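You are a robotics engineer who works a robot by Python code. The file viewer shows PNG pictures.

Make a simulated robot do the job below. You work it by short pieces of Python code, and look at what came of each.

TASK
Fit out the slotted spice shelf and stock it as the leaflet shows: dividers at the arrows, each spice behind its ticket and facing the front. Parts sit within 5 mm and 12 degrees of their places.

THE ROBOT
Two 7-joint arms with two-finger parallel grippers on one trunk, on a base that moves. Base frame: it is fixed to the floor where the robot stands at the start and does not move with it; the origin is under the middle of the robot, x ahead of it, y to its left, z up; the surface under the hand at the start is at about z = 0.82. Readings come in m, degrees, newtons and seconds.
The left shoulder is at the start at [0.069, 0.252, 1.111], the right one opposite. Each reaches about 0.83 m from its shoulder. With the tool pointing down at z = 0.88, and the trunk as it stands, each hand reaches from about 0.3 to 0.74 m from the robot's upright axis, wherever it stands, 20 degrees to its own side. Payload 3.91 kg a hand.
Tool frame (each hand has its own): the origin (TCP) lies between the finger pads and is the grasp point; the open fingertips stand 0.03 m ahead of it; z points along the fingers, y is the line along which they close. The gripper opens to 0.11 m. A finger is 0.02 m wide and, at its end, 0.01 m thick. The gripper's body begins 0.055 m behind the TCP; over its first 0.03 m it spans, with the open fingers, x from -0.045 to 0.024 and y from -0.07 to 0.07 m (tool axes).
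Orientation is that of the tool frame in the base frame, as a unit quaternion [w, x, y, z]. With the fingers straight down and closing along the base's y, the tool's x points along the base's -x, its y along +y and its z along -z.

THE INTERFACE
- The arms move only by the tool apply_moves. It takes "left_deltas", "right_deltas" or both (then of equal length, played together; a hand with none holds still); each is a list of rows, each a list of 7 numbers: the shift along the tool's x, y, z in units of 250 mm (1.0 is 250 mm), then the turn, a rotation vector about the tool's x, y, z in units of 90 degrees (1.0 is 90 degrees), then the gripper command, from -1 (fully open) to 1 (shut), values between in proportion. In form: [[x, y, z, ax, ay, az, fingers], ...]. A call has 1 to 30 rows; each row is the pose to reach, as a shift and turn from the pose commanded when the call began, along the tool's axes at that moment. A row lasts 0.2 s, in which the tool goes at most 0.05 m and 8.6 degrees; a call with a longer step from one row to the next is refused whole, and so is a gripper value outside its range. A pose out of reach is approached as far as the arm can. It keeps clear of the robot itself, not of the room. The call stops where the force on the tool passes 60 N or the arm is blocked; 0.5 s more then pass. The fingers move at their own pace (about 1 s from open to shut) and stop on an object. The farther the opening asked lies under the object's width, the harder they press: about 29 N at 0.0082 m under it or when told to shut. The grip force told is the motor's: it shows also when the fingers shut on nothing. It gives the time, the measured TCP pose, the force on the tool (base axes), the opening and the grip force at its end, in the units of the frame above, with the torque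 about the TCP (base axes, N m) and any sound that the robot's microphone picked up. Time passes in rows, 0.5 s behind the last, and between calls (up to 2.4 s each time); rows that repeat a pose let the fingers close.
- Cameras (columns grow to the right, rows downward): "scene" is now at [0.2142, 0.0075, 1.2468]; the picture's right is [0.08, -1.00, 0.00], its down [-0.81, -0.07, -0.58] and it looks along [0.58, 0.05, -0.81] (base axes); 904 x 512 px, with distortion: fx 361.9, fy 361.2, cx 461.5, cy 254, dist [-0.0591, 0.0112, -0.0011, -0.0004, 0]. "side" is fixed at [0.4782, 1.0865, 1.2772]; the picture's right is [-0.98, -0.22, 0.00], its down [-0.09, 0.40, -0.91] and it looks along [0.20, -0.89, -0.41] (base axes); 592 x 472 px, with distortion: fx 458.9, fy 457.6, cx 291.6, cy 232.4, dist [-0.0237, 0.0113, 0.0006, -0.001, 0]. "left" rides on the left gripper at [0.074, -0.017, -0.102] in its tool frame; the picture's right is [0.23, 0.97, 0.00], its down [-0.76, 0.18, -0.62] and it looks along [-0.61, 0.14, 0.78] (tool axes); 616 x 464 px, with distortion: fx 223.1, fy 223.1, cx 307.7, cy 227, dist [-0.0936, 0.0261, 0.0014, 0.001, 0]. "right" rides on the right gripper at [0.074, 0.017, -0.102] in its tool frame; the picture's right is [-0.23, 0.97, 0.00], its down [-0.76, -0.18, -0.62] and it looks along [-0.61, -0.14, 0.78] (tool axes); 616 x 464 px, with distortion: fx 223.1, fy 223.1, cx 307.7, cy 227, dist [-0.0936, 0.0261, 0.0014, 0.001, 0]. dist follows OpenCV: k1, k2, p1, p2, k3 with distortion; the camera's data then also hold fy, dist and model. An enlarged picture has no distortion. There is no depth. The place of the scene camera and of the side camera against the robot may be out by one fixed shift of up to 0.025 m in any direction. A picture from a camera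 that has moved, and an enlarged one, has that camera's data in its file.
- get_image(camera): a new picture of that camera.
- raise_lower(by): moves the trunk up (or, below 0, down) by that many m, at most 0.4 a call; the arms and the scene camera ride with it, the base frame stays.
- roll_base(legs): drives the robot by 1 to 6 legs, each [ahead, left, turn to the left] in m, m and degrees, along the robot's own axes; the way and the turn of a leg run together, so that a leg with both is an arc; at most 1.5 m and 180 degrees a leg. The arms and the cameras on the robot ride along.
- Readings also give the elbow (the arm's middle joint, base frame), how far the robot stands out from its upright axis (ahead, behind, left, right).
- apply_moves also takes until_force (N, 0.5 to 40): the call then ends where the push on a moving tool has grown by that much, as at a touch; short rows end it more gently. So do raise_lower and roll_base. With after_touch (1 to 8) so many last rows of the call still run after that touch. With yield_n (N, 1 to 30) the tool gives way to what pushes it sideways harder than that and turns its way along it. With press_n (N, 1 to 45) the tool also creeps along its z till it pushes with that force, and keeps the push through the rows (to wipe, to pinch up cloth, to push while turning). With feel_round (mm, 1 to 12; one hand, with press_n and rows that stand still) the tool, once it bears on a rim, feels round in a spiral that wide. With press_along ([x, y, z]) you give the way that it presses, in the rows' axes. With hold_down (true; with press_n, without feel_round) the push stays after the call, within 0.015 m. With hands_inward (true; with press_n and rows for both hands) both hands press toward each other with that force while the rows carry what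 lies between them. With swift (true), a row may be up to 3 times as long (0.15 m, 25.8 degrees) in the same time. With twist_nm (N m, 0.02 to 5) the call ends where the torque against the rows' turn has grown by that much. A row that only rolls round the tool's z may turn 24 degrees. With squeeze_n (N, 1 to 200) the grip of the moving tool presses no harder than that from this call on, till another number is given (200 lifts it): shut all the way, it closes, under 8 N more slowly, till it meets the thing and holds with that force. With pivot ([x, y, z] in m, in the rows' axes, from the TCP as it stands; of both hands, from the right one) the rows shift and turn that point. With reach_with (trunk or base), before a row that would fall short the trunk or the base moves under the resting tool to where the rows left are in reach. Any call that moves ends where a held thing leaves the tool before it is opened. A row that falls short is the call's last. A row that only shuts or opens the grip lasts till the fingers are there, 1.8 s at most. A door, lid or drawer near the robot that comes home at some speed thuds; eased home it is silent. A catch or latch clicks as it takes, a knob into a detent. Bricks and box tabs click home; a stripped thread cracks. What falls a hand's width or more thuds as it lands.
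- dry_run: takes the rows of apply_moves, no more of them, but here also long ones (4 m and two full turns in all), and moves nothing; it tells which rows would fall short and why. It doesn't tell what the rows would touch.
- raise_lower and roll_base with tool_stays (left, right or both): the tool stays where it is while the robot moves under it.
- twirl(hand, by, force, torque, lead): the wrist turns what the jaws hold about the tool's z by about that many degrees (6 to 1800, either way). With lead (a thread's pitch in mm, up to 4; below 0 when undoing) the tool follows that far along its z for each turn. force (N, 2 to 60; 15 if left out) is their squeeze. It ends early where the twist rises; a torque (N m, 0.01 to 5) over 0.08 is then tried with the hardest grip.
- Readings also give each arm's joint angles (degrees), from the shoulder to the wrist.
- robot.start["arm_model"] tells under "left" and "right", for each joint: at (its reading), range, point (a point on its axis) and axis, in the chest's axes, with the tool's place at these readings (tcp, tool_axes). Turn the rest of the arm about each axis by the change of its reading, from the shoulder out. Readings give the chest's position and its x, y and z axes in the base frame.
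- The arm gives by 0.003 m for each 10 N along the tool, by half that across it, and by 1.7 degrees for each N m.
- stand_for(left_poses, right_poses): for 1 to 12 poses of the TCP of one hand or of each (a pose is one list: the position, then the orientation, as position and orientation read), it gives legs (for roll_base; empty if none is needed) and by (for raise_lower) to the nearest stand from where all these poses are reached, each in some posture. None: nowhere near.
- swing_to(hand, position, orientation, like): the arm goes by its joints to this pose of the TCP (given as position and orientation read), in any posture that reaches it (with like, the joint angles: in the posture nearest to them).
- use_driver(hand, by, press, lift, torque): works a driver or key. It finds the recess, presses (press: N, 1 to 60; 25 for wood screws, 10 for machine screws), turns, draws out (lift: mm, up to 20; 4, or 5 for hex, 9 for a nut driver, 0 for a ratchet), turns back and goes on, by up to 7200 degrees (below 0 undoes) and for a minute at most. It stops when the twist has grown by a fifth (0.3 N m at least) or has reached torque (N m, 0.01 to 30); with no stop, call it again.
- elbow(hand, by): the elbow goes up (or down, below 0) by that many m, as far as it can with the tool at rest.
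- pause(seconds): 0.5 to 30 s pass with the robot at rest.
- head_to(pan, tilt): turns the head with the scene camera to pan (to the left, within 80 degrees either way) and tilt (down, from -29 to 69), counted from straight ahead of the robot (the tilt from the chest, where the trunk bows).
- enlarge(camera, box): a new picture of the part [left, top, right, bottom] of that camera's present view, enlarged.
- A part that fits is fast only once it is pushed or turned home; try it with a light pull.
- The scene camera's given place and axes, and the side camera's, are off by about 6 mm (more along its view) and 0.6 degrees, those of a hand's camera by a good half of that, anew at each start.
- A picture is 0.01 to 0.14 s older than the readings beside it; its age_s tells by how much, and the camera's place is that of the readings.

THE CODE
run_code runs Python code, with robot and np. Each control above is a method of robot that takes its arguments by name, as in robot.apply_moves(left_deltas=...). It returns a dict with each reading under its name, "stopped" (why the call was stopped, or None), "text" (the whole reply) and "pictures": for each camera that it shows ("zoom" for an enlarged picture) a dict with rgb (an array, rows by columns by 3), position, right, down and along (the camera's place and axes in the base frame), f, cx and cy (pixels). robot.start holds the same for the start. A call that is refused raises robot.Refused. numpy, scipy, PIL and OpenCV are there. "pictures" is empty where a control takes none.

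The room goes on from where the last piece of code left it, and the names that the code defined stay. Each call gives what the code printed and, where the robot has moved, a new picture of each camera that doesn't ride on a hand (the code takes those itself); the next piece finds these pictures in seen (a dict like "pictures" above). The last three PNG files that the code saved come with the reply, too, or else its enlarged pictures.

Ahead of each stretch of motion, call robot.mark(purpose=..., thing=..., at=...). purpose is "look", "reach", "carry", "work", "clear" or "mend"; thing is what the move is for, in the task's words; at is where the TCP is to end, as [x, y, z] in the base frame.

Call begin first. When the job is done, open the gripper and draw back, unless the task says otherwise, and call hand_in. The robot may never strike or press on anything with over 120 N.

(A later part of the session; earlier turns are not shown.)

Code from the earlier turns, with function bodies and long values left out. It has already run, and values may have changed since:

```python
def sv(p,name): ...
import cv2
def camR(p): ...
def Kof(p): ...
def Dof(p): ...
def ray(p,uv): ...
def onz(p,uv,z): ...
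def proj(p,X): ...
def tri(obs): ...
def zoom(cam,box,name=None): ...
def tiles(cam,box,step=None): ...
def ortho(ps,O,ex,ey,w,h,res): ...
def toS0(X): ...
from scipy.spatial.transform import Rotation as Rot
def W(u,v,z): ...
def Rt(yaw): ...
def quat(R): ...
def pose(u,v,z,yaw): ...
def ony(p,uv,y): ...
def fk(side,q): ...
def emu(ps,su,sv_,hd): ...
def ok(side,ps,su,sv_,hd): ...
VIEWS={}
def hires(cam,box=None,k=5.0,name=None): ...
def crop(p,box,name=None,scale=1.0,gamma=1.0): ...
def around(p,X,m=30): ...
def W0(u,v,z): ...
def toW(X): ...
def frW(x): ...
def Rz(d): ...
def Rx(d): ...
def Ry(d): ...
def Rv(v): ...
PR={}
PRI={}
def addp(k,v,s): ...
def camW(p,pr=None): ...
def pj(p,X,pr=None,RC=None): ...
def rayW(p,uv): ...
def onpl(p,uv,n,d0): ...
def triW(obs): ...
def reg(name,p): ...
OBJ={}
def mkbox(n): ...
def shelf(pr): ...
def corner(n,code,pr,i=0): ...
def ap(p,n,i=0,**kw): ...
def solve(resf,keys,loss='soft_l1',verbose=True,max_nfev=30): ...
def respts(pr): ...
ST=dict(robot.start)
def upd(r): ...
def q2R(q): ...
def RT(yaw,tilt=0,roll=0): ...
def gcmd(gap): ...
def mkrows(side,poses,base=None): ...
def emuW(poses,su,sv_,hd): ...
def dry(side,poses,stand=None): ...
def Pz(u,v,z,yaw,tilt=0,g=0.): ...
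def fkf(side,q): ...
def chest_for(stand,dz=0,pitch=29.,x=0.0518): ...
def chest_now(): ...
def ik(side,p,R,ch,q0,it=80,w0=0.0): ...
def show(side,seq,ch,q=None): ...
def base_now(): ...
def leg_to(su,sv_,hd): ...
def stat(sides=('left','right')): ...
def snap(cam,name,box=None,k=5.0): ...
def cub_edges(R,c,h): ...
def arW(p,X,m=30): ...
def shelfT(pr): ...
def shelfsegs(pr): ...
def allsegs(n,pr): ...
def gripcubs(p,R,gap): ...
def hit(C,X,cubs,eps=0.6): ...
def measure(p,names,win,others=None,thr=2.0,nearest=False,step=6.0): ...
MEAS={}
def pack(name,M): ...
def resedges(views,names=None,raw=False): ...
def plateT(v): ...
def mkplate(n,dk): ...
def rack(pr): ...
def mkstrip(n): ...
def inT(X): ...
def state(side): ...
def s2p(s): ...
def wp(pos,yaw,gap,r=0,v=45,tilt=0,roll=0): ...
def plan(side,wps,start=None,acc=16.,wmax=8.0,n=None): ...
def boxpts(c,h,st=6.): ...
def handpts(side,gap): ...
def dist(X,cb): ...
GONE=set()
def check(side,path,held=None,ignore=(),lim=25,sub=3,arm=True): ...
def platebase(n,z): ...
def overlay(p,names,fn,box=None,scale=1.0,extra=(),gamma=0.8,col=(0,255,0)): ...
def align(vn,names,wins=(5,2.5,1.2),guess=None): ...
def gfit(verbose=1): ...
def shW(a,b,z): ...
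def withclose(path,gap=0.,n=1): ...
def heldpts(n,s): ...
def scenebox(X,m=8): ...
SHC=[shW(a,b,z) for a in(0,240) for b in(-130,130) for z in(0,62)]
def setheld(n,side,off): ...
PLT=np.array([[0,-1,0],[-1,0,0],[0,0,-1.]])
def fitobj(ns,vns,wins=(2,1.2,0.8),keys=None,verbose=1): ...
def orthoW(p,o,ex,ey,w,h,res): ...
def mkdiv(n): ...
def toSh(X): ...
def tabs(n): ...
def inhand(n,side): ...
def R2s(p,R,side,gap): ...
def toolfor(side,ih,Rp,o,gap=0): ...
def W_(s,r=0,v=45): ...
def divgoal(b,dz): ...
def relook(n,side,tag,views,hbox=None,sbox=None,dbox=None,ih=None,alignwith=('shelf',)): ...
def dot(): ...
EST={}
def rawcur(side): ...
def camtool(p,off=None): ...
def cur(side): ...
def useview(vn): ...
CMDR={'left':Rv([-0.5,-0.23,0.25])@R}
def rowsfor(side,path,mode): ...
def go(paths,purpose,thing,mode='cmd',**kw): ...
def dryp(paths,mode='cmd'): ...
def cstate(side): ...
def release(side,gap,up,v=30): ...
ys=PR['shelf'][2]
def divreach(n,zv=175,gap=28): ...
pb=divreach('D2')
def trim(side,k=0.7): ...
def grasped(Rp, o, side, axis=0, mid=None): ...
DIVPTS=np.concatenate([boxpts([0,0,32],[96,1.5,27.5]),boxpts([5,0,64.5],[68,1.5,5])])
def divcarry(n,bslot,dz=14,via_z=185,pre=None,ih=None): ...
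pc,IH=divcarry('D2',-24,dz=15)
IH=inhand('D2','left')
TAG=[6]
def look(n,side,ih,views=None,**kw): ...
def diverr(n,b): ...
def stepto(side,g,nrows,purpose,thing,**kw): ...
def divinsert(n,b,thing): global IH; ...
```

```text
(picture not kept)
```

```python
GONE.discard('D2'); trim('left',0.4)
r=go({'left':release('left',20,38)},'clear','divider 2'); trim('left',0.4)
pb=divreach('D3'); check('left',pb[:-1],lim=25)
if dryp({'left':pb}):
    r=go({'left':pb},'reach','divider 3'); GONE.add('D3')
    pc,IH=divcarry('D3',48,dz=15,via_z=190); check('left',pc[2:],held=(DIVPTS,3),lim=25); dryp({'left':pc}); print(np.round(pc))
dot()
```

```text
clear left t 28.7 stop: None at [ 99.  -31.8 150.6] err [-1.4 -1.1 -1.3] rot-cmd [0.23 0.08 0.02] gap 20.0 grip 0.1 F [-0.1  1.1  0. ] T [ 0.03 -0.01 -0.01] q [ 138    6 -103   95  -71   78   84]
  rows 17 clear: {('finger', 'D3'): (9.2, 16.7), ('finger', 'D4'): (12.2, 17.0), ('finger', 'D2'): (21.1, 1.0)}
  dry: every row is in reach
reach left t 33.2 stop: None at [150.3 333.9  80. ] err [1.1 0.7 0. ] rot-cmd [-0.23  0.15 -0.07] gap 2.0 grip 29.1 F [-0.1  0.6 -0.8] T [0.03 0.01 0.  ] q [ 126   60 -104  106  -88   82  -45]
  rows 17 clear: {('held', 'shelf'): (4.1, 17.0)}
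  dry: every row is in reach
[[150. 334.  90.  90.   0.   0.   0.]
 [150. 333. 107.  90.   0.   0.   0.]
 [150. 330. 137.  90.   0.   0.   0.]
 [149. 321. 177.  91.   0.   0.   0.]
 [145. 299. 190.  99.   0.   0.   0.]
 [141. 279. 190. 106.   0.   0.   0.]
 [137. 258. 190. 114.   0.   0.   0.]
 [133. 237. 190. 122.   0.   0.   0.]
 [129. 217. 190. 129.   0.   0.   0.]
 [125. 196. 190. 137.   0.   0.   0.]
 [121. 176. 190. 145.   0.   0.   0.]
 [117. 155. 190. 152.   0.   0.   0.]
 [112. 134. 190. 160.   0.   0.   0.]
 [108. 114. 190. 168.   0.   0.   0.]
 [104.  91. 189. 175.   0.  -0.   0.]
 [102.  55. 179. 180.   0.  -0.   0.]
 [102.  42. 155. 180.   0.  -0.   0.]
 [102.  41. 136. 180.   0.  -0.   0.]
 [102.  41. 126. 180.   0.  -0.   0.]]
at 33 s; pictures: scene, side, dot.png
```

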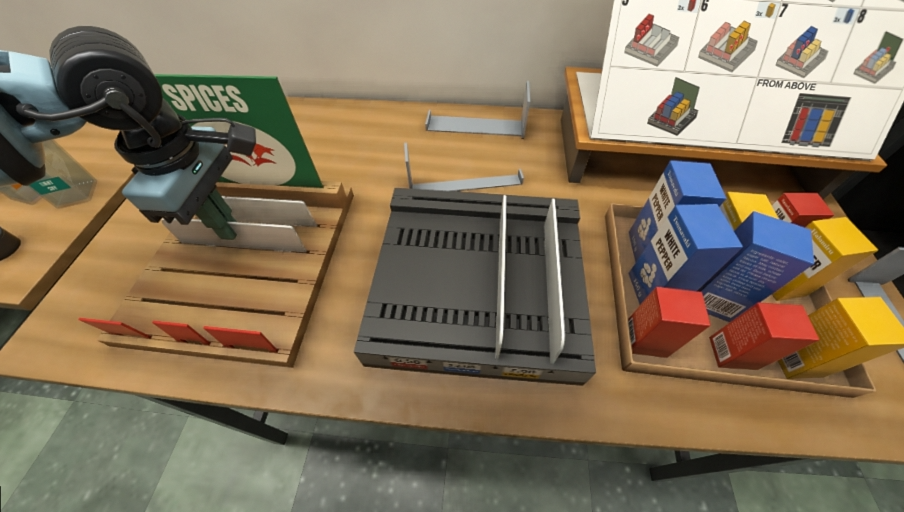

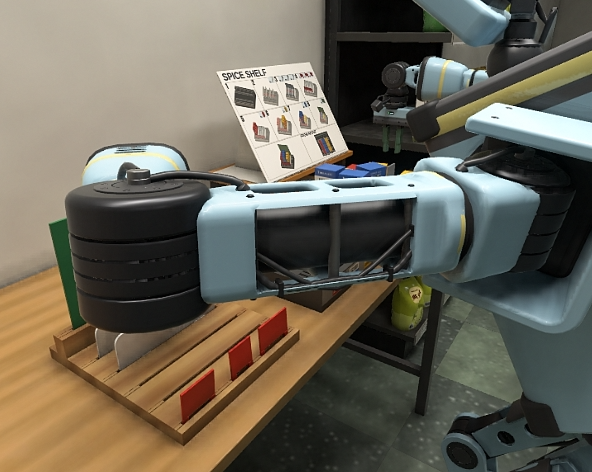

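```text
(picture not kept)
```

```python
snap('scene','Sc9',[60,60,620,400],5); align('Sc9',['shelf'],wins=(1.5,1.2))
for n in ('D1','D2'):
    PRI[n][1][:]=[4,4,3,2,4,2]
    for vn in MEAS: MEAS[vn].pop(n,None)
fitobj(['D1','D2'],['Sc9'],wins=(3,2,1.2,0.8)); print(np.round(diverr('D1',-84),1).tolist(),np.round(diverr('D2',-24),1).tolist())
p,R=cur('left'); gc=[(R,p+R@[0,0,-81.],np.array([25,57,26.])),(R,p+R@[74,-17,-115.],np.array([21,19,18.]))]
overlay(VIEWS['Sc9'],['sign','D4'],'a1.png',box=arW(VIEWS['Sc9'],[p+[-70,60,200],p+[90,-110,150],p+[0,-100,-60]],10),scale=0.8,extra=[e for c in gc for e in cub_edges(*c)])
TAG[0]=9
r=go({'left':pc},'carry','divider 3'); trim('left',0.3); IH=look('D3','left',IH); print('tab err',np.round(diverr('D3',48),2).tolist(),IH[1])
```

```text
Sc9 offset [-0.16  0.06 -0.31 -0.01 -0.03  0.  ] n 434 med 0.17
D1 [100.89 -90.14 107.51  89.07  -0.18   0.67] +- [1.05 0.59 2.24 0.15 0.21 0.64]
D2 [101.46 -30.91 107.04  89.6   -0.26   0.61] +- [1.53 0.25 2.68 0.1  0.2  1.28]
{'Sc9': (151, 0.44)}
[[-1.4, 1.0, -8.0], [-1.5, 0.1, -9.3]] [[-1.3, -0.1, -8.5], [-1.3, -0.0, -9.7]]
carry left t 37.5 stop: None at [101.8  41.2 126.8] err [-0.1 -0.3  1.1] rot-cmd [-0.26 -0.22 -0.04] gap 2.0 grip 29.2 F [ 0.4  0.6 -1.5] T [ 0.02 -0.   -0.01] q [ 135   19 -105  106  -78   77   83]
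Le10 offset [ 0.28  0.25 -1.22  0.06  0.    0.02] n 177 med 0.28
Sc10 offset [-0.03  0.04 -0.29 -0.01 -0.02  0.01] n 242 med 0.25
D3 [103.17  41.37 121.44  89.74   0.14  -0.18] +- [0.18 0.11 0.15 0.07 0.16 0.14]
{'Le10': (26, 0.37), 'Sc10': (44, 0.51), 'Si10': (85, 0.34)}
tab err [[0.75, -0.43, 5.17], [0.75, -0.04, 5.52]] [1.6211 0.4026 4.2892]
at 37 s; pictures: scene, side, a1.png
```

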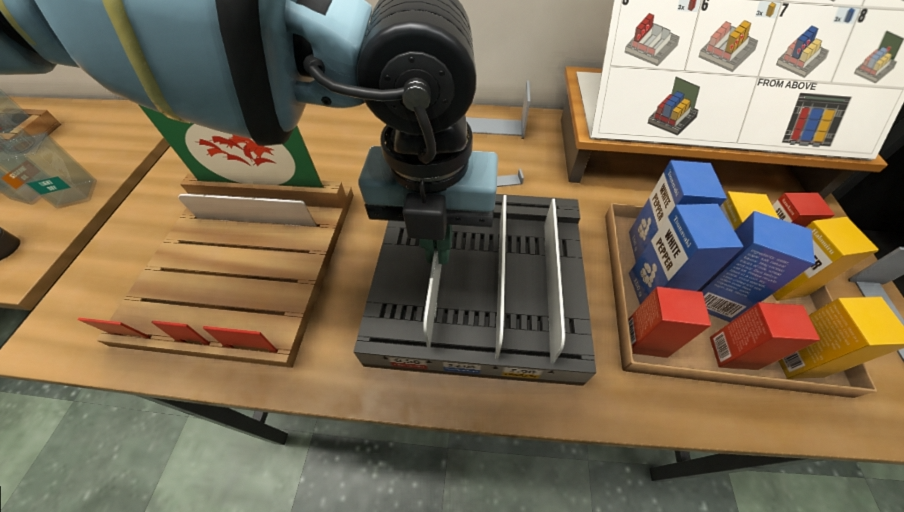

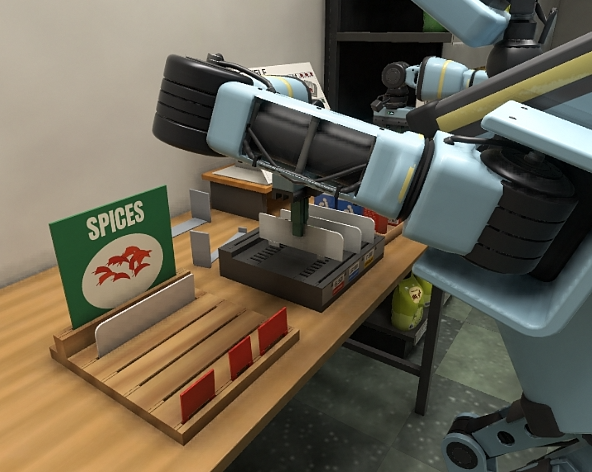

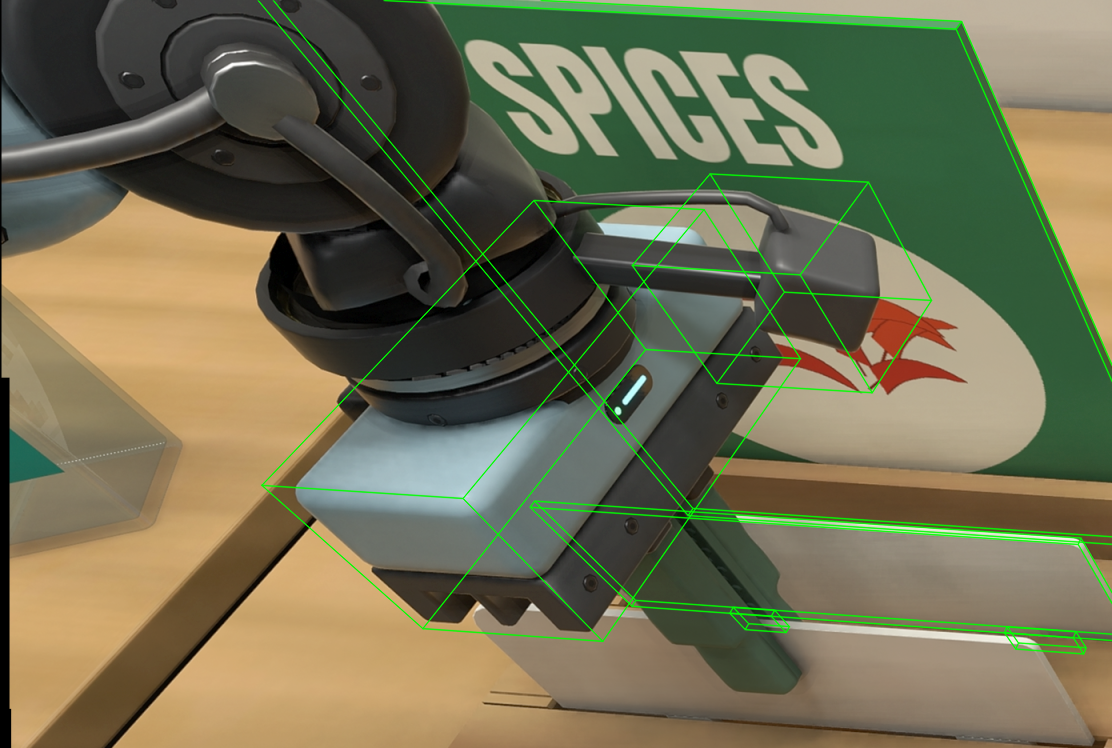

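```python
def divinsert(n,b,thing):
    global IH
    e=diverr(n,b)
    if np.abs(e[:,:2]).max()>0.9:
        stepto('left',toolfor('left',IH,*divgoal(b,12.3)),2,'carry',thing); IH=look(n,'left',IH); e=diverr(n,b); print('tab err',np.round(e,2).tolist())
    if np.abs(e[:,1]).max()<=0.95 and np.abs(e[:,0]).max()<=1.3:
        g=toolfor('left',IH,*divgoal(b,-2.5)); s=state('left'); g[3:6]=s[3:6]; g[:2]=s[:2]-0.5*e[:,:2].mean(0)
        stepto('left',g,4,'work',thing,until_force=10); IH=look(n,'left',IH); print('tab err',np.round(diverr(n,b),2).tolist())
divinsert('D3',48,'divider 3')
p=VIEWS['Si%d'%TAG[0]]; crop(p,arW(p,[shW(0,48,50),shW(200,48,105),shW(0,-84,50),shW(200,-84,105)],20),'a1.png',gamma=0.7,scale=1.4);
```

```text
work left t 38.6 stop: None at [102.2  41.4 110.4] err [ 1.1 -0.5  2.5] rot-cmd [-0.05  0.01 -0.04] gap 2.0 grip 29.0 F [-0.7  1.5  6.7] T [0.06 0.07 0.  ] q [ 134   18 -106  106  -79   76   84]
Le11 offset [-0.51 -0.29  0.33 -0.02 -0.02  0.  ] n 157 med 0.28
Sc11 offset [-0.02 -0.05 -0.3  -0.   -0.02  0.01] n 244 med 0.24
D3 [103.54  41.24 106.39  89.63   0.07   0.19] +- [0.2  0.11 0.16 0.07 0.18 0.17]
{'Le11': (25, 0.54), 'Sc11': (39, 0.75), 'Si11': (67, 0.33)}
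tab err [[0.7, -0.38, -9.56], [0.7, -0.21, -9.93]]
at 39 s; pictures: scene, side, a1.png
```

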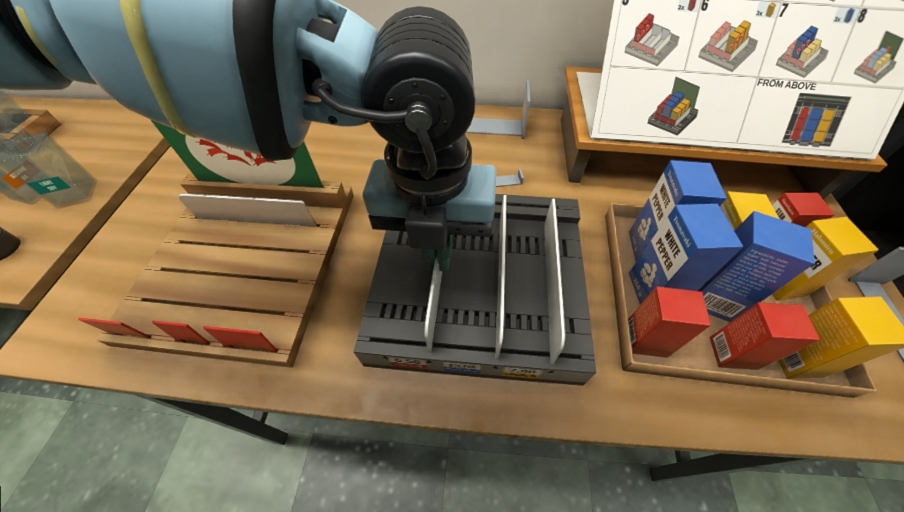

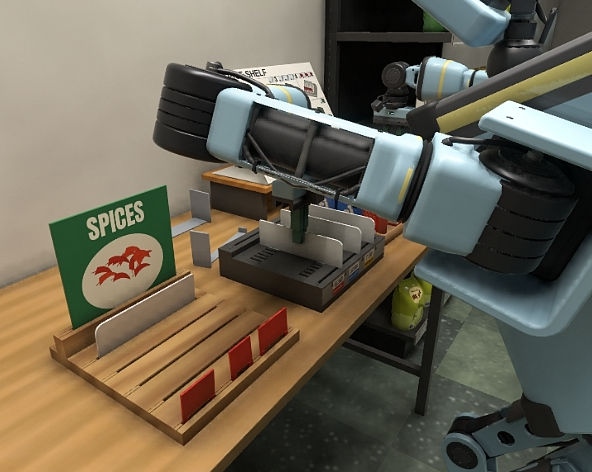

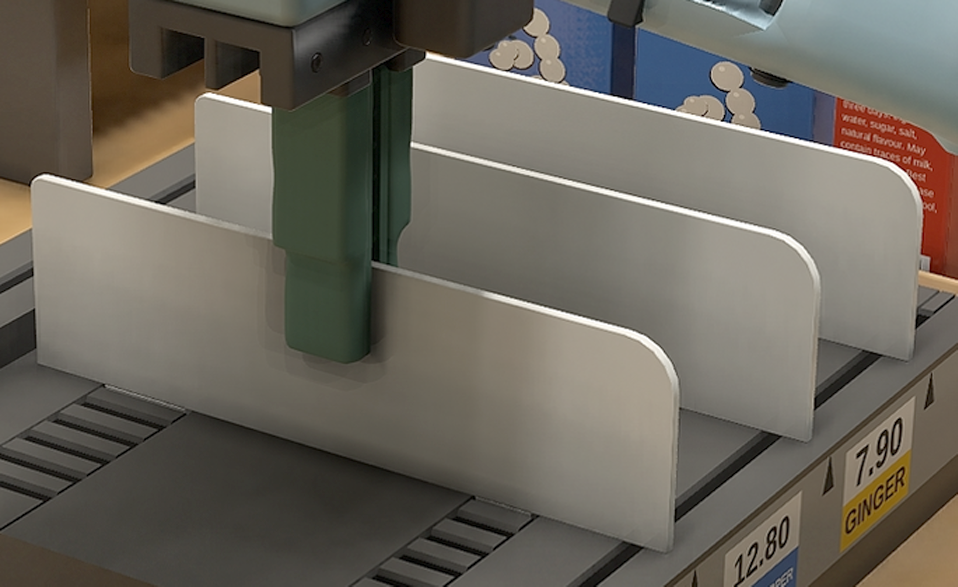

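```python
GONE.discard('D3'); fitobj(['D1','D2'],['Sc9','Si11','Sc11'],wins=(1.5,1.2,0.8)); print(np.round(diverr('D1',-84),1).tolist(),np.round(diverr('D2',-24),1).tolist())
r=go({'left':release('left',18,38)},'clear','divider 3'); trim('left',0.3)
print(PR['D4'],PR['sign'])
R4,o4=plateT(PR['D4'])
for roll in (6,7,8,9,10):
  for depth in (12,16,20):
    R=RT(90+ys,0,roll); c=o4-R4[:,2]*depth/2; tcp=c-R[:,2]*(30-depth/2)
    hp=handpts('left',16); X=tcp+np.concatenate([hp['body'],hp['cam']])@R.T
    print(roll,depth,np.round(R[:,2],2),round(dist(X,OBJ['sign'](PR)[0]).min(),1),end=' | ')
  print()
dot()
```

```text
D1 [101.08 -90.39 106.56  89.13  -0.18   0.32] +- [0.24 0.11 0.27 0.06 0.14 0.26]
D2 [101.81 -30.94 106.5   89.64  -0.15   0.11] +- [0.28 0.1  0.3  0.06 0.16 0.33]
{'Sc9': (149, 0.41), 'Si11': (78, 0.48), 'Sc11': (111, 0.47)}
[[-0.8, 0.7, -9.3], [-0.9, -0.1, -9.9]] [[-0.4, -0.3, -9.5], [-0.4, -0.1, -9.7]]
clear left t 40.5 stop: None at [100.8  40.6 147.1] err [-1.  -1.1 -1.7] rot-cmd [-0.16 -0.07 -0.17] gap 17.9 grip 0.3 F [-0.5 -0.7  0.6] T [ 0.01  0.   -0.02] q [ 136   19 -103  106  -76   79   83]
[193.4794 332.9616  75.3684  -0.5391  -3.0037  -0.068 ] [242.135  332.3617 224.5864  -0.4812  -0.7897   0.0089]
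6 12 [ 0.1  -0.   -0.99] -1.1 | 6 16 [ 0.1  -0.   -0.99] -1.3 | 6 20 [ 0.1  -0.   -0.99] -1.6 | 
7 12 [ 0.12 -0.   -0.99] 0.4 | 7 16 [ 0.12 -0.   -0.99] 0.1 | 7 20 [ 0.12 -0.   -0.99] -0.2 | 
8 12 [ 0.14 -0.   -0.99] 1.9 | 8 16 [ 0.14 -0.   -0.99] 1.6 | 8 20 [ 0.14 -0.   -0.99] 1.2 | 
9 12 [ 0.16 -0.   -0.99] 3.4 | 9 16 [ 0.16 -0.   -0.99] 3.0 | 9 20 [ 0.16 -0.   -0.99] 2.7 | 
10 12 [ 0.17 -0.   -0.98] 4.9 | 10 16 [ 0.17 -0.   -0.98] 4.5 | 10 20 [ 0.17 -0.   -0.98] 4.1 |
at 40 s; pictures: scene, side, dot.png
```

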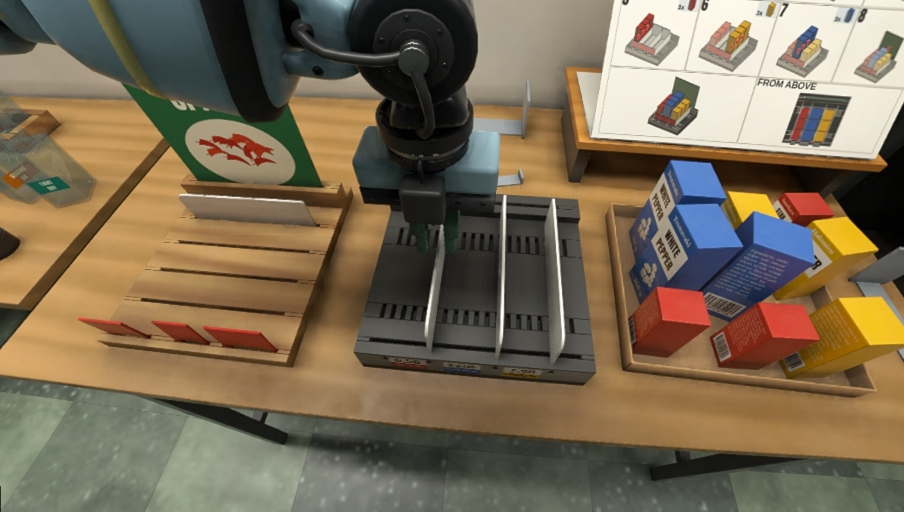

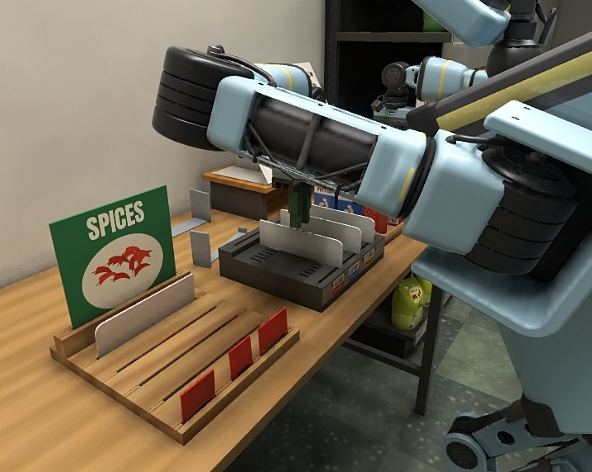

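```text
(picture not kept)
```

```python
def endgrasp(tilt,yv=-84,zc=-13):
    Rv0=Rz(PR['D4'][3]); b=platebase('D4',14); o=np.array([b[0],b[1],PR['D4'][2]])
    R=RT(90+ys,tilt); c=o+Rv0@[0,yv,zc]; tcp=c-R[:,2]*19
    return np.array([*tcp,90+ys,tilt,0,22]),(R.T@Rv0,(o-tcp)@R)
for tilt in (-28,-32,-36):
    g,ih=endgrasp(tilt); R=RT(*g[3:6]); hp=handpts('left',22)
    print(tilt,np.round(g,1),{k:round(dist(g[:3]+v@R.T,OBJ['sign'](PR)[0]).min(),1) for k,v in hp.items()})
    gp=toolfor('left',ih,*divgoal(96,15)); gs=toolfor('left',ih,*divgoal(96,-2)); up=g.copy();up[2]+=70; pre=g.copy();pre[:3]-=R[:,2]*50
    seq=np.array([pre,g,up,(up+gp)/2+[0,0,30,0,0,0,0],gp,gs]); dryp({'left':seq}); show('left',[s2p(s) for s in seq[[1,4,5]]],chest_now())
dot()
```

```text
-28 [195.8 239.9  79.1  89.5 -28.    0.   22. ] {'finger': np.float64(15.1), 'body': np.float64(-0.3), 'cam': np.float64(85.6)}
  dry: every row is in reach
   [195.837  239.9423  79.1444] [ 130   28 -114   93  -94   96  -28] err 0 elbow [ 28 392 342]
   [195.9266  88.7301 124.8866] [ 128   10 -109   60  -53   99   46] err 0 elbow [ 56 289 339]
   [195.9266  88.7301 107.8866] [ 126   10 -109   60  -54   98   46] err 0 elbow [ 57 289 328]
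-32 [195.8 238.8  78.5  89.5 -32.    0.   22. ] {'finger': np.float64(16.2), 'body': np.float64(1.9), 'cam': np.float64(90.7)}
  dry: every row is in reach
   [195.8279 238.7939  78.4813] [ 131   26 -117   92  -94   97  -27] err 0 elbow [ 33 378 346]
   [197.0751  88.7225 124.2235] [ 128    8 -111   55  -49  103   43] err 0 elbow [ 58 275 334]
   [197.0751  88.7225 107.2235] [ 126    8 -111   55  -51  102   43] err 0 elbow [ 59 275 323]
-36 [195.8 237.7  77.7  89.5 -36.    0.   22. ] {'finger': np.float64(16.7), 'body': np.float64(7.1), 'cam': np.float64(95.4)}
  dry: every row is in reach
   [195.8191 237.6945  77.7397] [ 131   23 -119   91  -94   99  -26] err 0 elbow [ 38 364 349]
   [198.1745  88.7153 123.4819] [ 127    5 -114   49  -46  107   40] err 0 elbow [ 59 260 328]
   [198.1745  88.7153 106.4819] [ 125    5 -113   48  -47  106   40] err 0 elbow [ 60 260 317]
at 40 s; pictures: scene, side, dot.png
```

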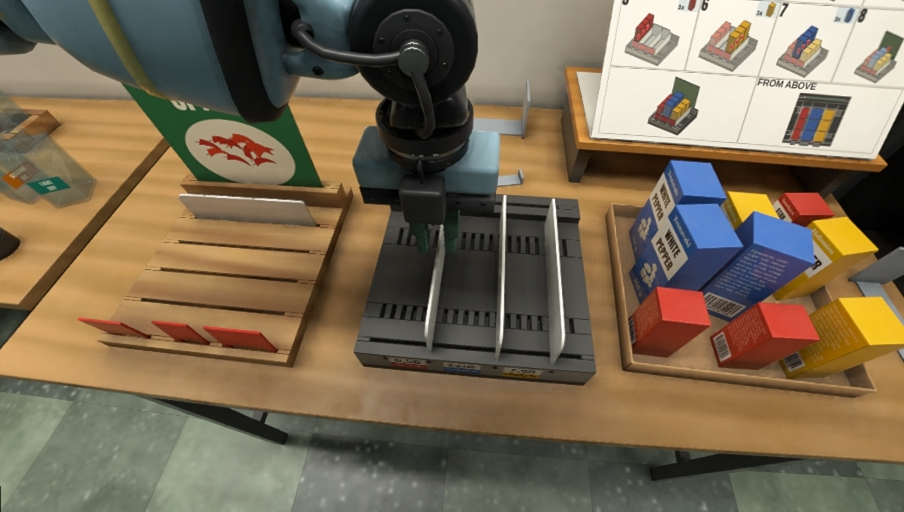

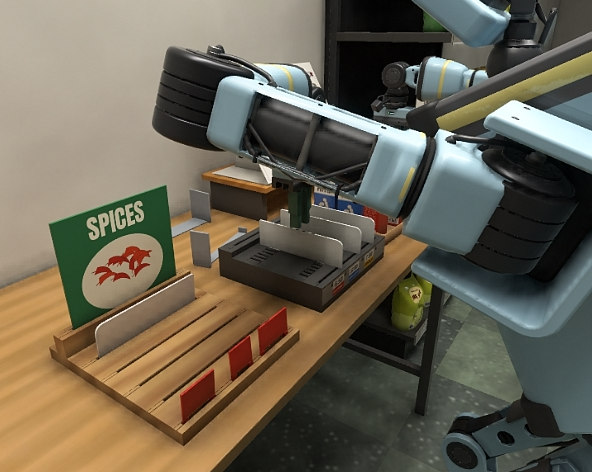

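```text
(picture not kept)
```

```python
g,ih4=endgrasp(-36); R=RT(*g[3:6]); g[6]=26
pre=g.copy();pre[:3]-=R[:,2]*42; pre2=g.copy(); pre2[:3]-=R[:,2]*85; s=cstate('left'); up=s.copy(); up[2]=175; up[1]+=15; up[3]-=10; up[4]=-5
pd=plan('left',[W_(up,r=25),W_(pre2,r=35),W_(pre,v=30)],start=s); check('left',pd,lim=30)
check('left',np.linspace(pre,g,4),lim=30)
if dryp({'left':pd}): r=go({'left':pd},'reach','divider 4'); trim('left',0.4)
TAG[0]+=1; vn='Le%d'%TAG[0]; snap('left',vn,[100,0,520,280],4); align(vn,['D4','sign','rack'],wins=(2,1.2)); useview(vn); print(np.round(state('left')-pre,2))
overlay(VIEWS[vn],['D4','sign'],'a1.png',scale=0.5);
```

```text
rows 16 clear: {('finger', 'D4'): (15.9, 16.0), ('finger', 'D3'): (16.5, 1.0), ('finger', 'sign'): (17.2, 16.0), ('body', 'sign'): (27.3, 16.0), ('finger', 'rack'): (28.9, 16.0)}
  rows 4 clear: {('finger', 'rack'): (7.0, 4.0), ('body', 'sign'): (7.1, 4.0), ('finger', 'D4'): (8.3, 2.7), ('finger', 'sign'): (14.7, 2.0)}
  dry: every row is in reach
reach left t 44.1 stop: None at [197.5 214.  109.8] err [ 1.9  1.  -1.9] rot-cmd [-0.03  0.3  -0.01] gap 25.9 grip 0.1 F [-0.7 -0.3  0. ] T [-0.06 -0.01  0.  ] q [ 137   18 -122   89  -87   98  -26]
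Le12 offset [-1.76 -0.23  2.54 -0.15 -0.23 -0.28] n 106 med 0.88
[ 0.92  1.23  0.36 -0.33  0.18 -0.08  0.  ]
at 44 s; pictures: scene, side, a1.png
```

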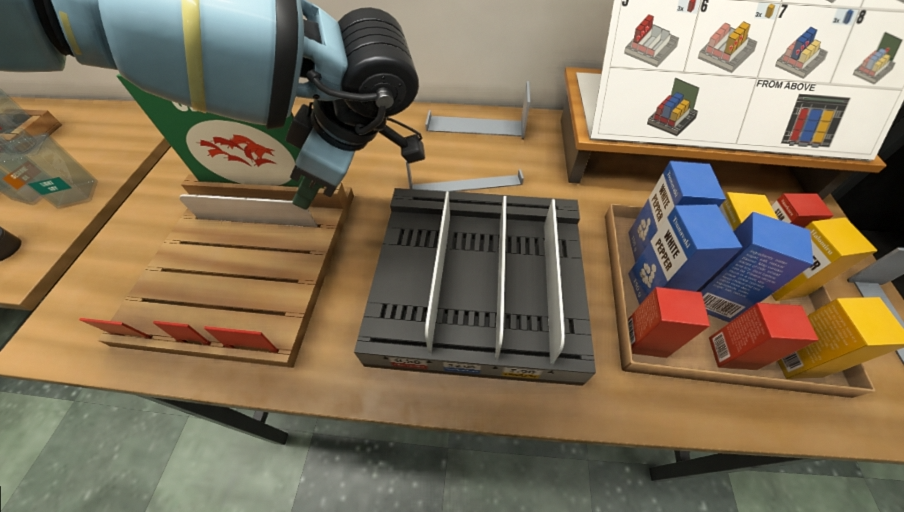

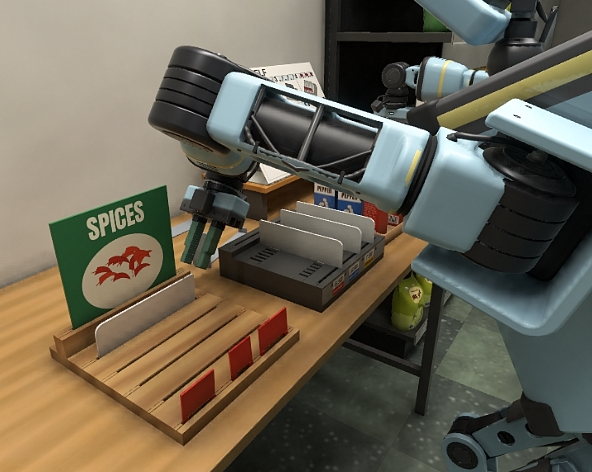

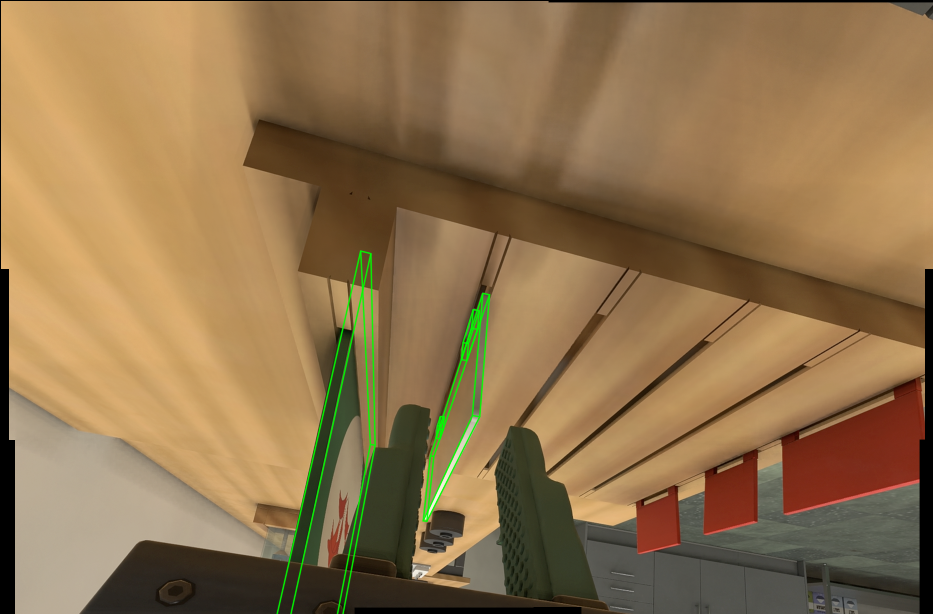

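```python
EST['left']=(ST['t'],)+camtool(VIEWS[vn],PR['v_'+vn]*0.5)
g[6]=20; pe=withclose(plan('left',[W_(g,v=18)],start=cstate('left')))
r=go({'left':pe},'reach','divider 4'); GONE.add('D4')
IH=grasped(*plateT(PR['D4']),'left'); print(np.round(IH[1],1))
def objpts(n,ih,cubs=None):
    R,o=plateT(PR[n]); X=np.concatenate([c+boxpts([0,0,0],h,6)@Rc.T for Rc,c,h in OBJ[n](PR)]); return ((X-o)@R)@ih[0].T+ih[1]
HP=objpts('D4',IH); s=cstate('left'); gp=toolfor('left',IH,*divgoal(96,15)); gp[3]+=360*np.round((180-gp[3])/360)
a=s.copy();a[2]+=22; b=s.copy(); b[:3]+=[-12,-25,70]; c=gp.copy(); c[:3]+=[-5,25,35]; c[3]-=3; d=gp.copy(); d[2]+=22
pf=plan('left',[W_(a,r=8,v=14),W_(b,r=30),W_(c,r=25),W_(d,r=10),W_(gp,v=15)],start=s)
check('left',pf[1:],held=(HP,3),lim=25); dryp({'left':pf}); dot()
```

```text
reach left t 45.5 stop: None at [196.  237.3  76.6] err [ 0.2 -0.4 -1.1] rot-cmd [ 0.04  0.02 -0.09] gap 2.2 grip 29.0 F [0.7 0.1 0. ] T [-0.04 -0.04 -0.11] q [ 134   21 -124   91  -91   94  -26]
[-76.6   0.   57.3]
  rows 16 clear: {('held', 'shelf'): (5.1, 16.0), ('body', 'sign'): (10.3, 1.0), ('held', 'rack'): (16.4, 1.0)}
  dry: every row is in reach
at 46 s; pictures: scene, side, dot.png
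```

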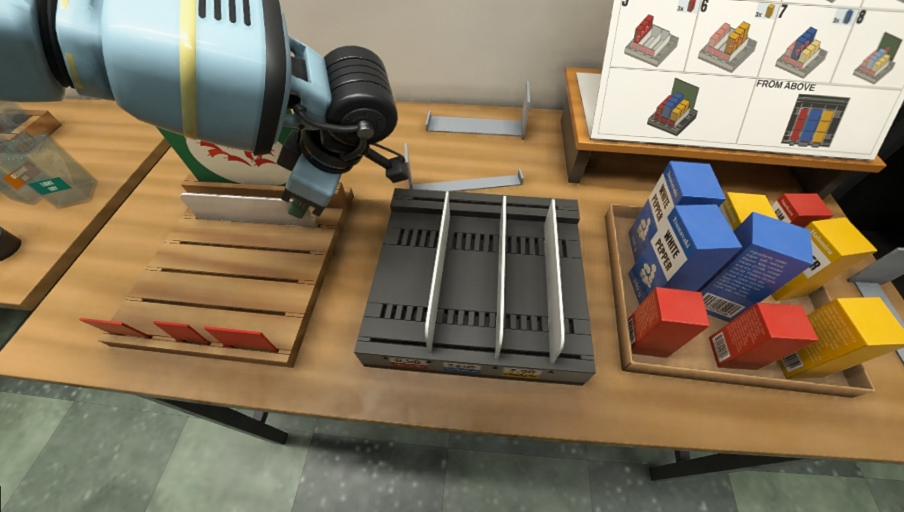

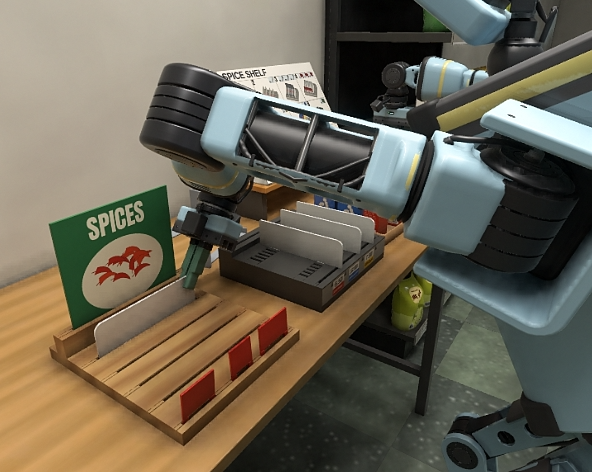

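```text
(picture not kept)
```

```python
gp[2]+=4; d[2]+=2
pf=plan('left',[W_(a,r=8,v=14),W_(b,r=30),W_(c,r=25),W_(d,r=10),W_(gp,v=15)],start=s)
r=go({'left':pf},'carry','divider 4'); trim('left',0.3); ih0=IH
IH=look('D4','left',IH,hbox=[150,0,480,280]); print('tab err',np.round(diverr('D4',96),2).tolist(),np.round(IH[1],1),np.round(Rot.from_matrix(IH[0]@ih0[0].T).as_rotvec(degrees=True),2))
p=VIEWS['Si%d'%TAG[0]]; overlay(p,['D4'],'a1.png',box=arW(p,[shW(0,96,50),shW(220,96,135),shW(0,48,50)],20),gamma=0.7);
```

```text
carry left t 49.5 stop: None at [197.5  88.2 127.6] err [-1.2 -0.5  1.3] rot-cmd [ 0.09 -0.06 -0.19] gap 2.1 grip 28.9 F [-0.8 -0.3 -0.6] T [-0.   -0.02  0.02] q [ 129    3 -120   48  -40  105   37]
Le13 offset [ 0.16  0.35 -0.13 -0.09  0.05  0.1 ] n 159 med 0.38
Sc13 offset [-0.23 -0.16 -0.05  0.01 -0.03 -0.01] n 395 med 0.21
D4 [103.75  88.59 126.84  89.99  -0.33  -0.04] +- [0.19 0.11 0.12 0.06 0.15 0.13]
{'Le13': (23, 0.95), 'Sc13': (72, 0.3), 'Si13': (80, 0.74)}
tab err [[0.79, -0.89, 10.7], [0.79, -0.02, 10.77]] [-74.8   1.3  55.9] [-0.06  0.02 -0.63]
at 50 s; pictures: scene, side, a1.png
```

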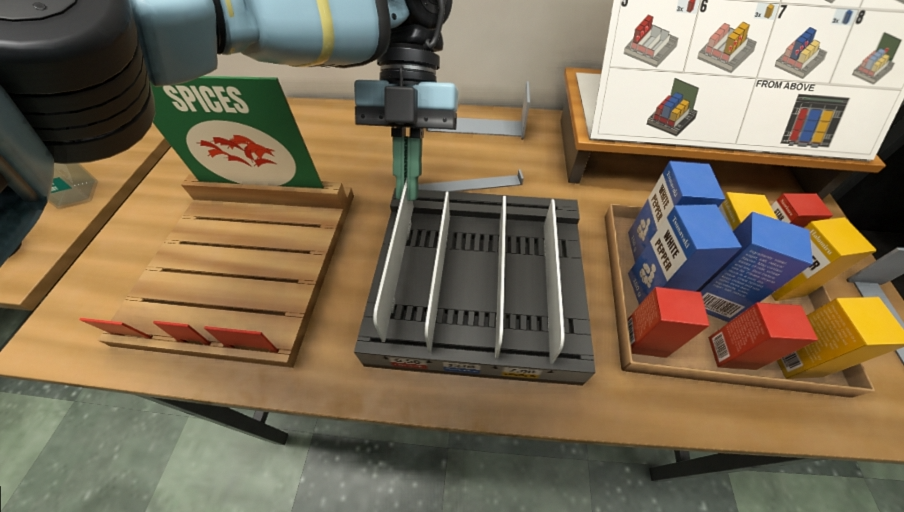

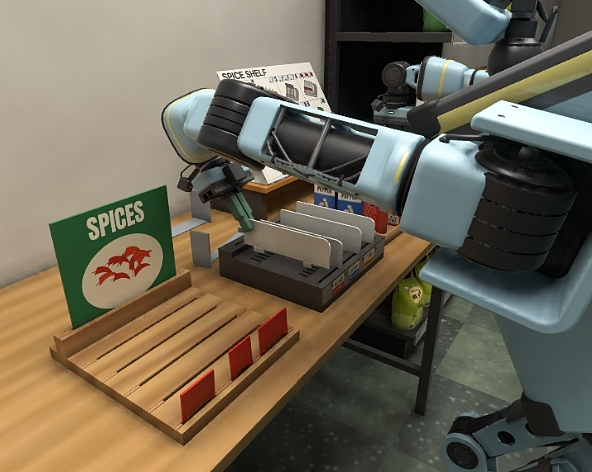

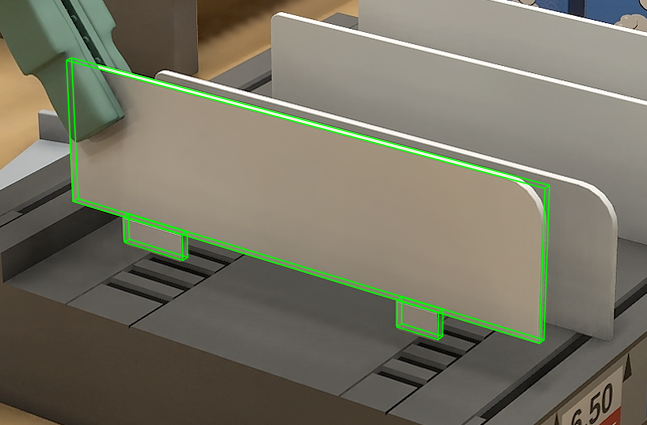

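```python
stepto('left',toolfor('left',IH,*divgoal(96,12.3)),2,'carry','divider 4'); IH=look('D4','left',IH,hbox=[150,0,480,280]); e=diverr('D4',96); print('tab err',np.round(e,2).tolist())
if np.abs(e[:,1]).max()<=0.8 and np.abs(e[:,0]).max()<=1.1:
    g=toolfor('left',IH,*divgoal(96,-1.8)); s=state('left'); g[3:6]=s[3:6]; g[:2]=s[:2]-0.5*e[:,:2].mean(0)
    stepto('left',g,4,'work','divider 4',until_force=7); IH=look('D4','left',IH,hbox=[150,0,480,280]); print('tab err',np.round(diverr('D4',96),2).tolist())
dot()
```

```text
carry left t 50.4 stop: None at [198.7  88.3 118.2] err [ 2.3 -0.9 -1.3] rot-cmd [-0.17 -0.23 -0.07] gap 2.1 grip 28.7 F [-1.  -0.1 -0.7] T [-0.   -0.02  0.02] q [ 128    4 -120   48  -41  104   37]
Le14 offset [-1.65  1.54  1.04 -0.04 -0.08 -0.01] n 149 med 0.31
Sc14 offset [-0.13  0.02 -0.24  0.01 -0.02  0.01] n 394 med 0.21
D4 [103.26  90.11 117.15  89.52   0.28  -0.01] +- [0.17 0.11 0.12 0.06 0.15 0.14]
{'Le14': (24, 0.68), 'Sc14': (77, 0.35), 'Si14': (80, 0.31)}
tab err [[0.26, 0.35, 1.03], [0.26, 0.32, 1.05]]
work left t 52.0 stop: stopped in row 4 (left hand): the force on the tool changed by as much as was asked; the commanded pose now lies on the row's line, as far along as the tool got at [196.9  89.4 109. ] err [ 0.2 -0.2  2.7] rot-cmd [-0.18 -0.16 -0.18] gap 2.1 grip 28.8 F [-0.5 -0.5  1.2] T [-0.06 -0.01 -0.01] q [ 127    4 -120   48  -41  103   37]
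Le15 offset [-0.9   0.11 -0.77 -0.03  0.02  0.08] n 145 med 0.37
Sc15 offset [-0.08 -0.05 -0.17  0.01 -0.01 -0.  ] n 391 med 0.23
D4 [102.7   90.06 106.41  89.55   0.07   0.25] +- [0.2  0.11 0.13 0.06 0.18 0.15]
{'Le15': (17, 0.99), 'Sc15': (63, 0.48), 'Si15': (59, 0.45)}
tab err [[-0.6, 0.51, -9.48], [-0.6, 0.52, -9.96]]
at 52 s; pictures: scene, side, dot.png
```

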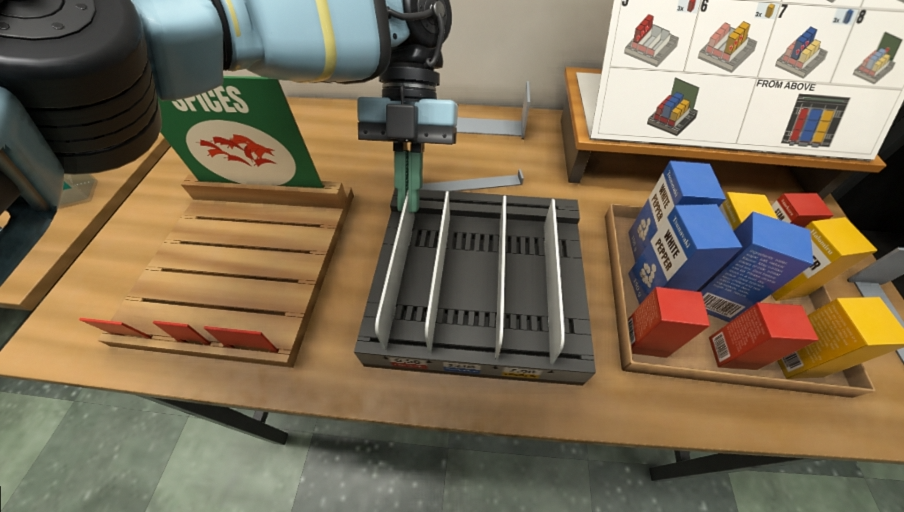

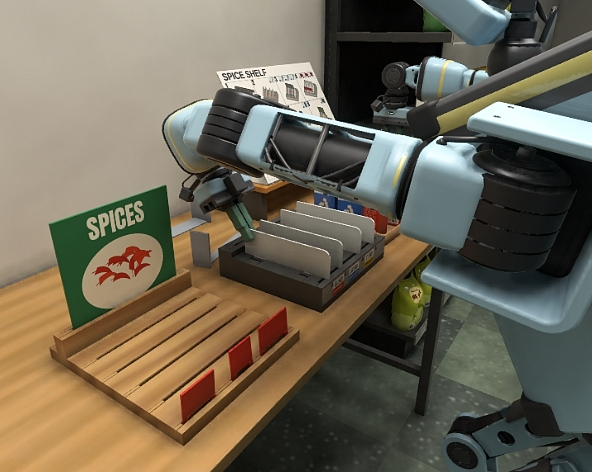

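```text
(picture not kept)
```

```python
GONE.discard('D4')
def mkstrip6(n):
    def f(pr):
        t,h,L,ts,tl,hl=pr['dP'];wp_,ws=pr['d'+n+'w'];R,o=plateT(pr[n])
        return [(R,o+R@[0,0,h/2],np.array([t,wp_,h])/2),(R,o+R@[-L/2,0,ts/2],np.array([L,ws,ts])/2),(R,o+R@[-L,0,hl/2],np.array([tl,ws,hl])/2)]
    OBJ[n]=f
for n in ('PN','PW','PM'):
    u,v,z,y=PR[n]; addp(n,[u,v,PR['z0'][0],y,0,0],[5,5,.3,3,.05,.05]); mkstrip6(n)
print(PR['PN'],PR['dP'])
s=cstate('left'); a=s.copy(); a[6]=20; b=a.copy(); b[:3]+=-RT(*s[3:6])[:,2]*32+[0,0,8]
pa=np.vstack([a,plan('left',[W_(b,v=30)],start=a)]); check('left',pa,lim=20)
r=go({'left':pa},'clear','divider 4'); trim('left',0.3)
def stripgrasp(n,yaw,depth=25,gap=28): return np.array([*PR[n][:2],PR[n][2]+PR['dP'][1]-depth+30,yaw,0,0,gap])
g=stripgrasp('PN',PR['PN'][3]+90); pre=g.copy(); pre[2]+=55; s=cstate('left')
pb=withclose(plan('left',[W_(pre+[-8,0,8,0,-3,0,0],r=25),W_(g+[0,0,25,0,0,0,0],r=10),W_(g,v=20)],start=s)); check('left',pb[:-1],lim=35); dryp({'left':pb}); print(np.round(pb)); print(toW(ST['left_elbow'])); dot()
```

```text
[298.8658 113.4657   1.7686 102.3538   0.       0.    ] [  3.9437  79.7854 184.2012   2.5745   3.5245  15.3427]
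  rows 4 clear: {('finger', 'D4'): (8.1, 1.0)}
clear left t 53.5 stop: None at [215.2  88.6 142.2] err [ 0.6 -0.9 -0.2] rot-cmd [-0.2  -0.11 -0.08] gap 20.1 grip 0.0 F [0.4 0.3 0.9] T [ 0.03 -0.03  0.  ] q [ 128    0 -119   38  -41  111   33]
  rows 9 clear: {('finger', 'PN'): (11.9, 7.3), ('finger', 'D4'): (14.5, 1.0), ('arm', 'sign'): (27.9, 9.0), ('finger', 'D3'): (28.8, 1.0)}
  dry: every row is in reach
[[219.  90. 143. 179. -34.  -0.  20.]
 [228.  93. 143. 181. -31.  -0.  21.]
 [242.  97. 145. 183. -25.  -0.  23.]
 [257. 102. 146. 186. -18.  -0.  24.]
 [272. 107. 148. 189. -11.  -0.  26.]
 [288. 112. 146. 192.  -4.  -0.  28.]
 [298. 113. 117. 192.  -0.   0.  28.]
 [299. 113.  96. 192.   0.   0.  28.]
 [299. 113.  87. 192.   0.   0.  28.]
 [299. 113.  87. 192.   0.   0.   0.]]
[ 58.766  228.5894 333.8   ]
at 54 s; pictures: scene, side, dot.png
```

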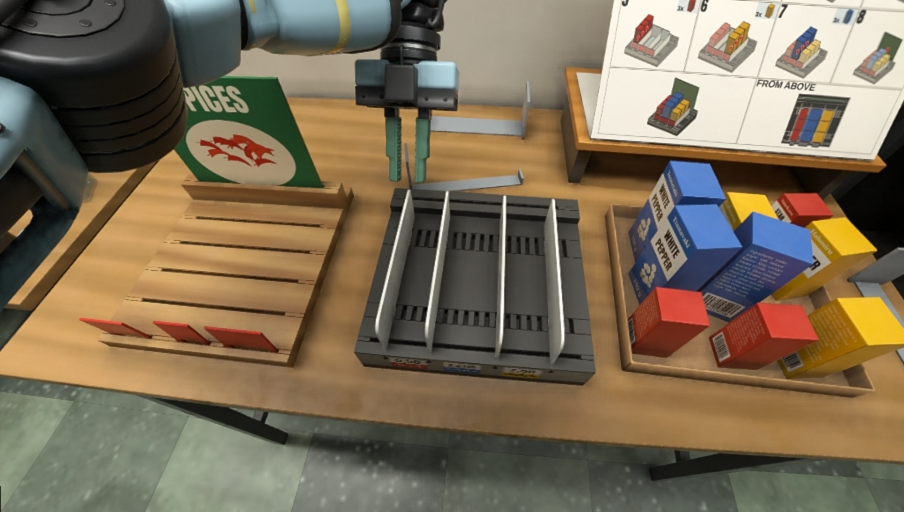

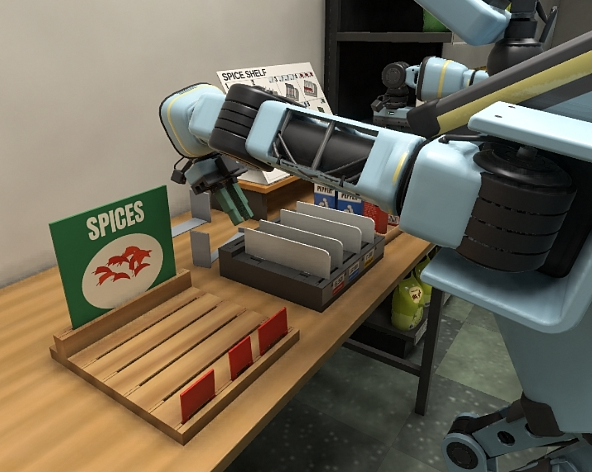

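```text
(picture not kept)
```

```python
DV={'D1':-84,'D2':-24,'D3':48,'D4':96}
def survey(ns,views=('scene','side'),sbox=None,wins=(2.5,1.5,1.0,0.8),extra=()):
    TAG[0]+=1; vs=list(extra)
    for cam in views:
        vn=cam[0].upper()+cam[1]+str(TAG[0])
        if cam=='scene': snap(cam,vn,sbox or scenebox(SHC+[shW(100,0,200)]),5.5)
        elif cam=='side': snap(cam,vn,[215,160,390,315],5.5)
        else: snap(cam,vn,[100,0,520,260],4)
        if cam!='side': align(vn,['shelf'],wins=(1.5,1.2))
        vs.append(vn)
    for n in ns:
        PRI[n][0][:]=PR[n]; PRI[n][1][:]=[3,3,2,2,4,2]
        for v in MEAS: MEAS[v].pop(n,None)
    fitobj(ns,vs,wins=wins,verbose=0); return vs
def divtop(n,a=178):
    R,o=plateT(PR[n]); return toSh(o+R@[0,102-a,0])
vs=survey(list(DV))
for n,bb in DV.items(): print(n,np.round(diverr(n,bb),1).tolist(),'lean %.1f'%PR[n][4],'top b',np.round(divtop(n),1))
r=go({'left':pb},'reach','narrow pull strip'); trim('left',0.3); GONE.add('PN')
IH=grasped(*plateT(PR['PN']),'left'); HP=objpts('PN',IH); print(np.round(IH[1],1))
def stripgoal(b,dz,a=178.5): return Rz(PR['shelf'][2]),shW(a,b,50+dz)
s=cstate('left'); gp=toolfor('left',IH,*stripgoal(72,61)); gp[3]+=360*np.round((90-gp[3])/360)
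a=s.copy();a[2]+=70; b=s.copy(); b[2]=gp[2]+18; b[0]-=10; b[3]-=6; c=gp.copy(); c[2]+=18
pf=plan('left',[W_(a,r=20,v=35),W_(b,r=25),W_(c,r=14),W_(gp,v=15)],start=s)
check('left',pf[1:],held=(HP,4),lim=25); dryp({'left':pf}); dot()
```

```text
Sc16 offset [-0.16  0.03 -0.19  0.01 -0.01  0.  ] n 399 med 0.21
D1 [[-0.8, 0.8, -9.4], [-0.8, 0.1, -9.7]] lean -0.3 top b [177.4 -84.3 104.6]
D2 [[-0.4, -0.3, -9.5], [-0.4, -0.1, -9.7]] lean -0.2 top b [177.8 -24.3 104.7]
D3 [[0.7, -0.5, -9.5], [0.7, -0.5, -9.6]] lean 0.2 top b [178.8  47.7 104.7]
D4 [[-0.6, 0.5, -9.6], [-0.6, 0.5, -9.9]] lean -0.0 top b [177.6  96.5 104.4]
reach left t 56.2 stop: None at [299.6 113.7  86.2] err [ 0.8  0.2 -0.3] rot-cmd [ 0.15 -0.03  0.07] gap 2.8 grip 28.3 F [-0.8  1.5  1.2] T [-0.02  0.03  0.02] q [ 131    8 -125   56  -60   72   51]
[-0.9  0.  84.4]
  rows 17 clear: {('held', 'D3'): (6.4, 17.0), ('held', 'D4'): (6.7, 17.0), ('held', 'D2'): (24.2, 11.0)}
  dry: every row is in reach
at 56 s; pictures: scene, side, dot.png
```

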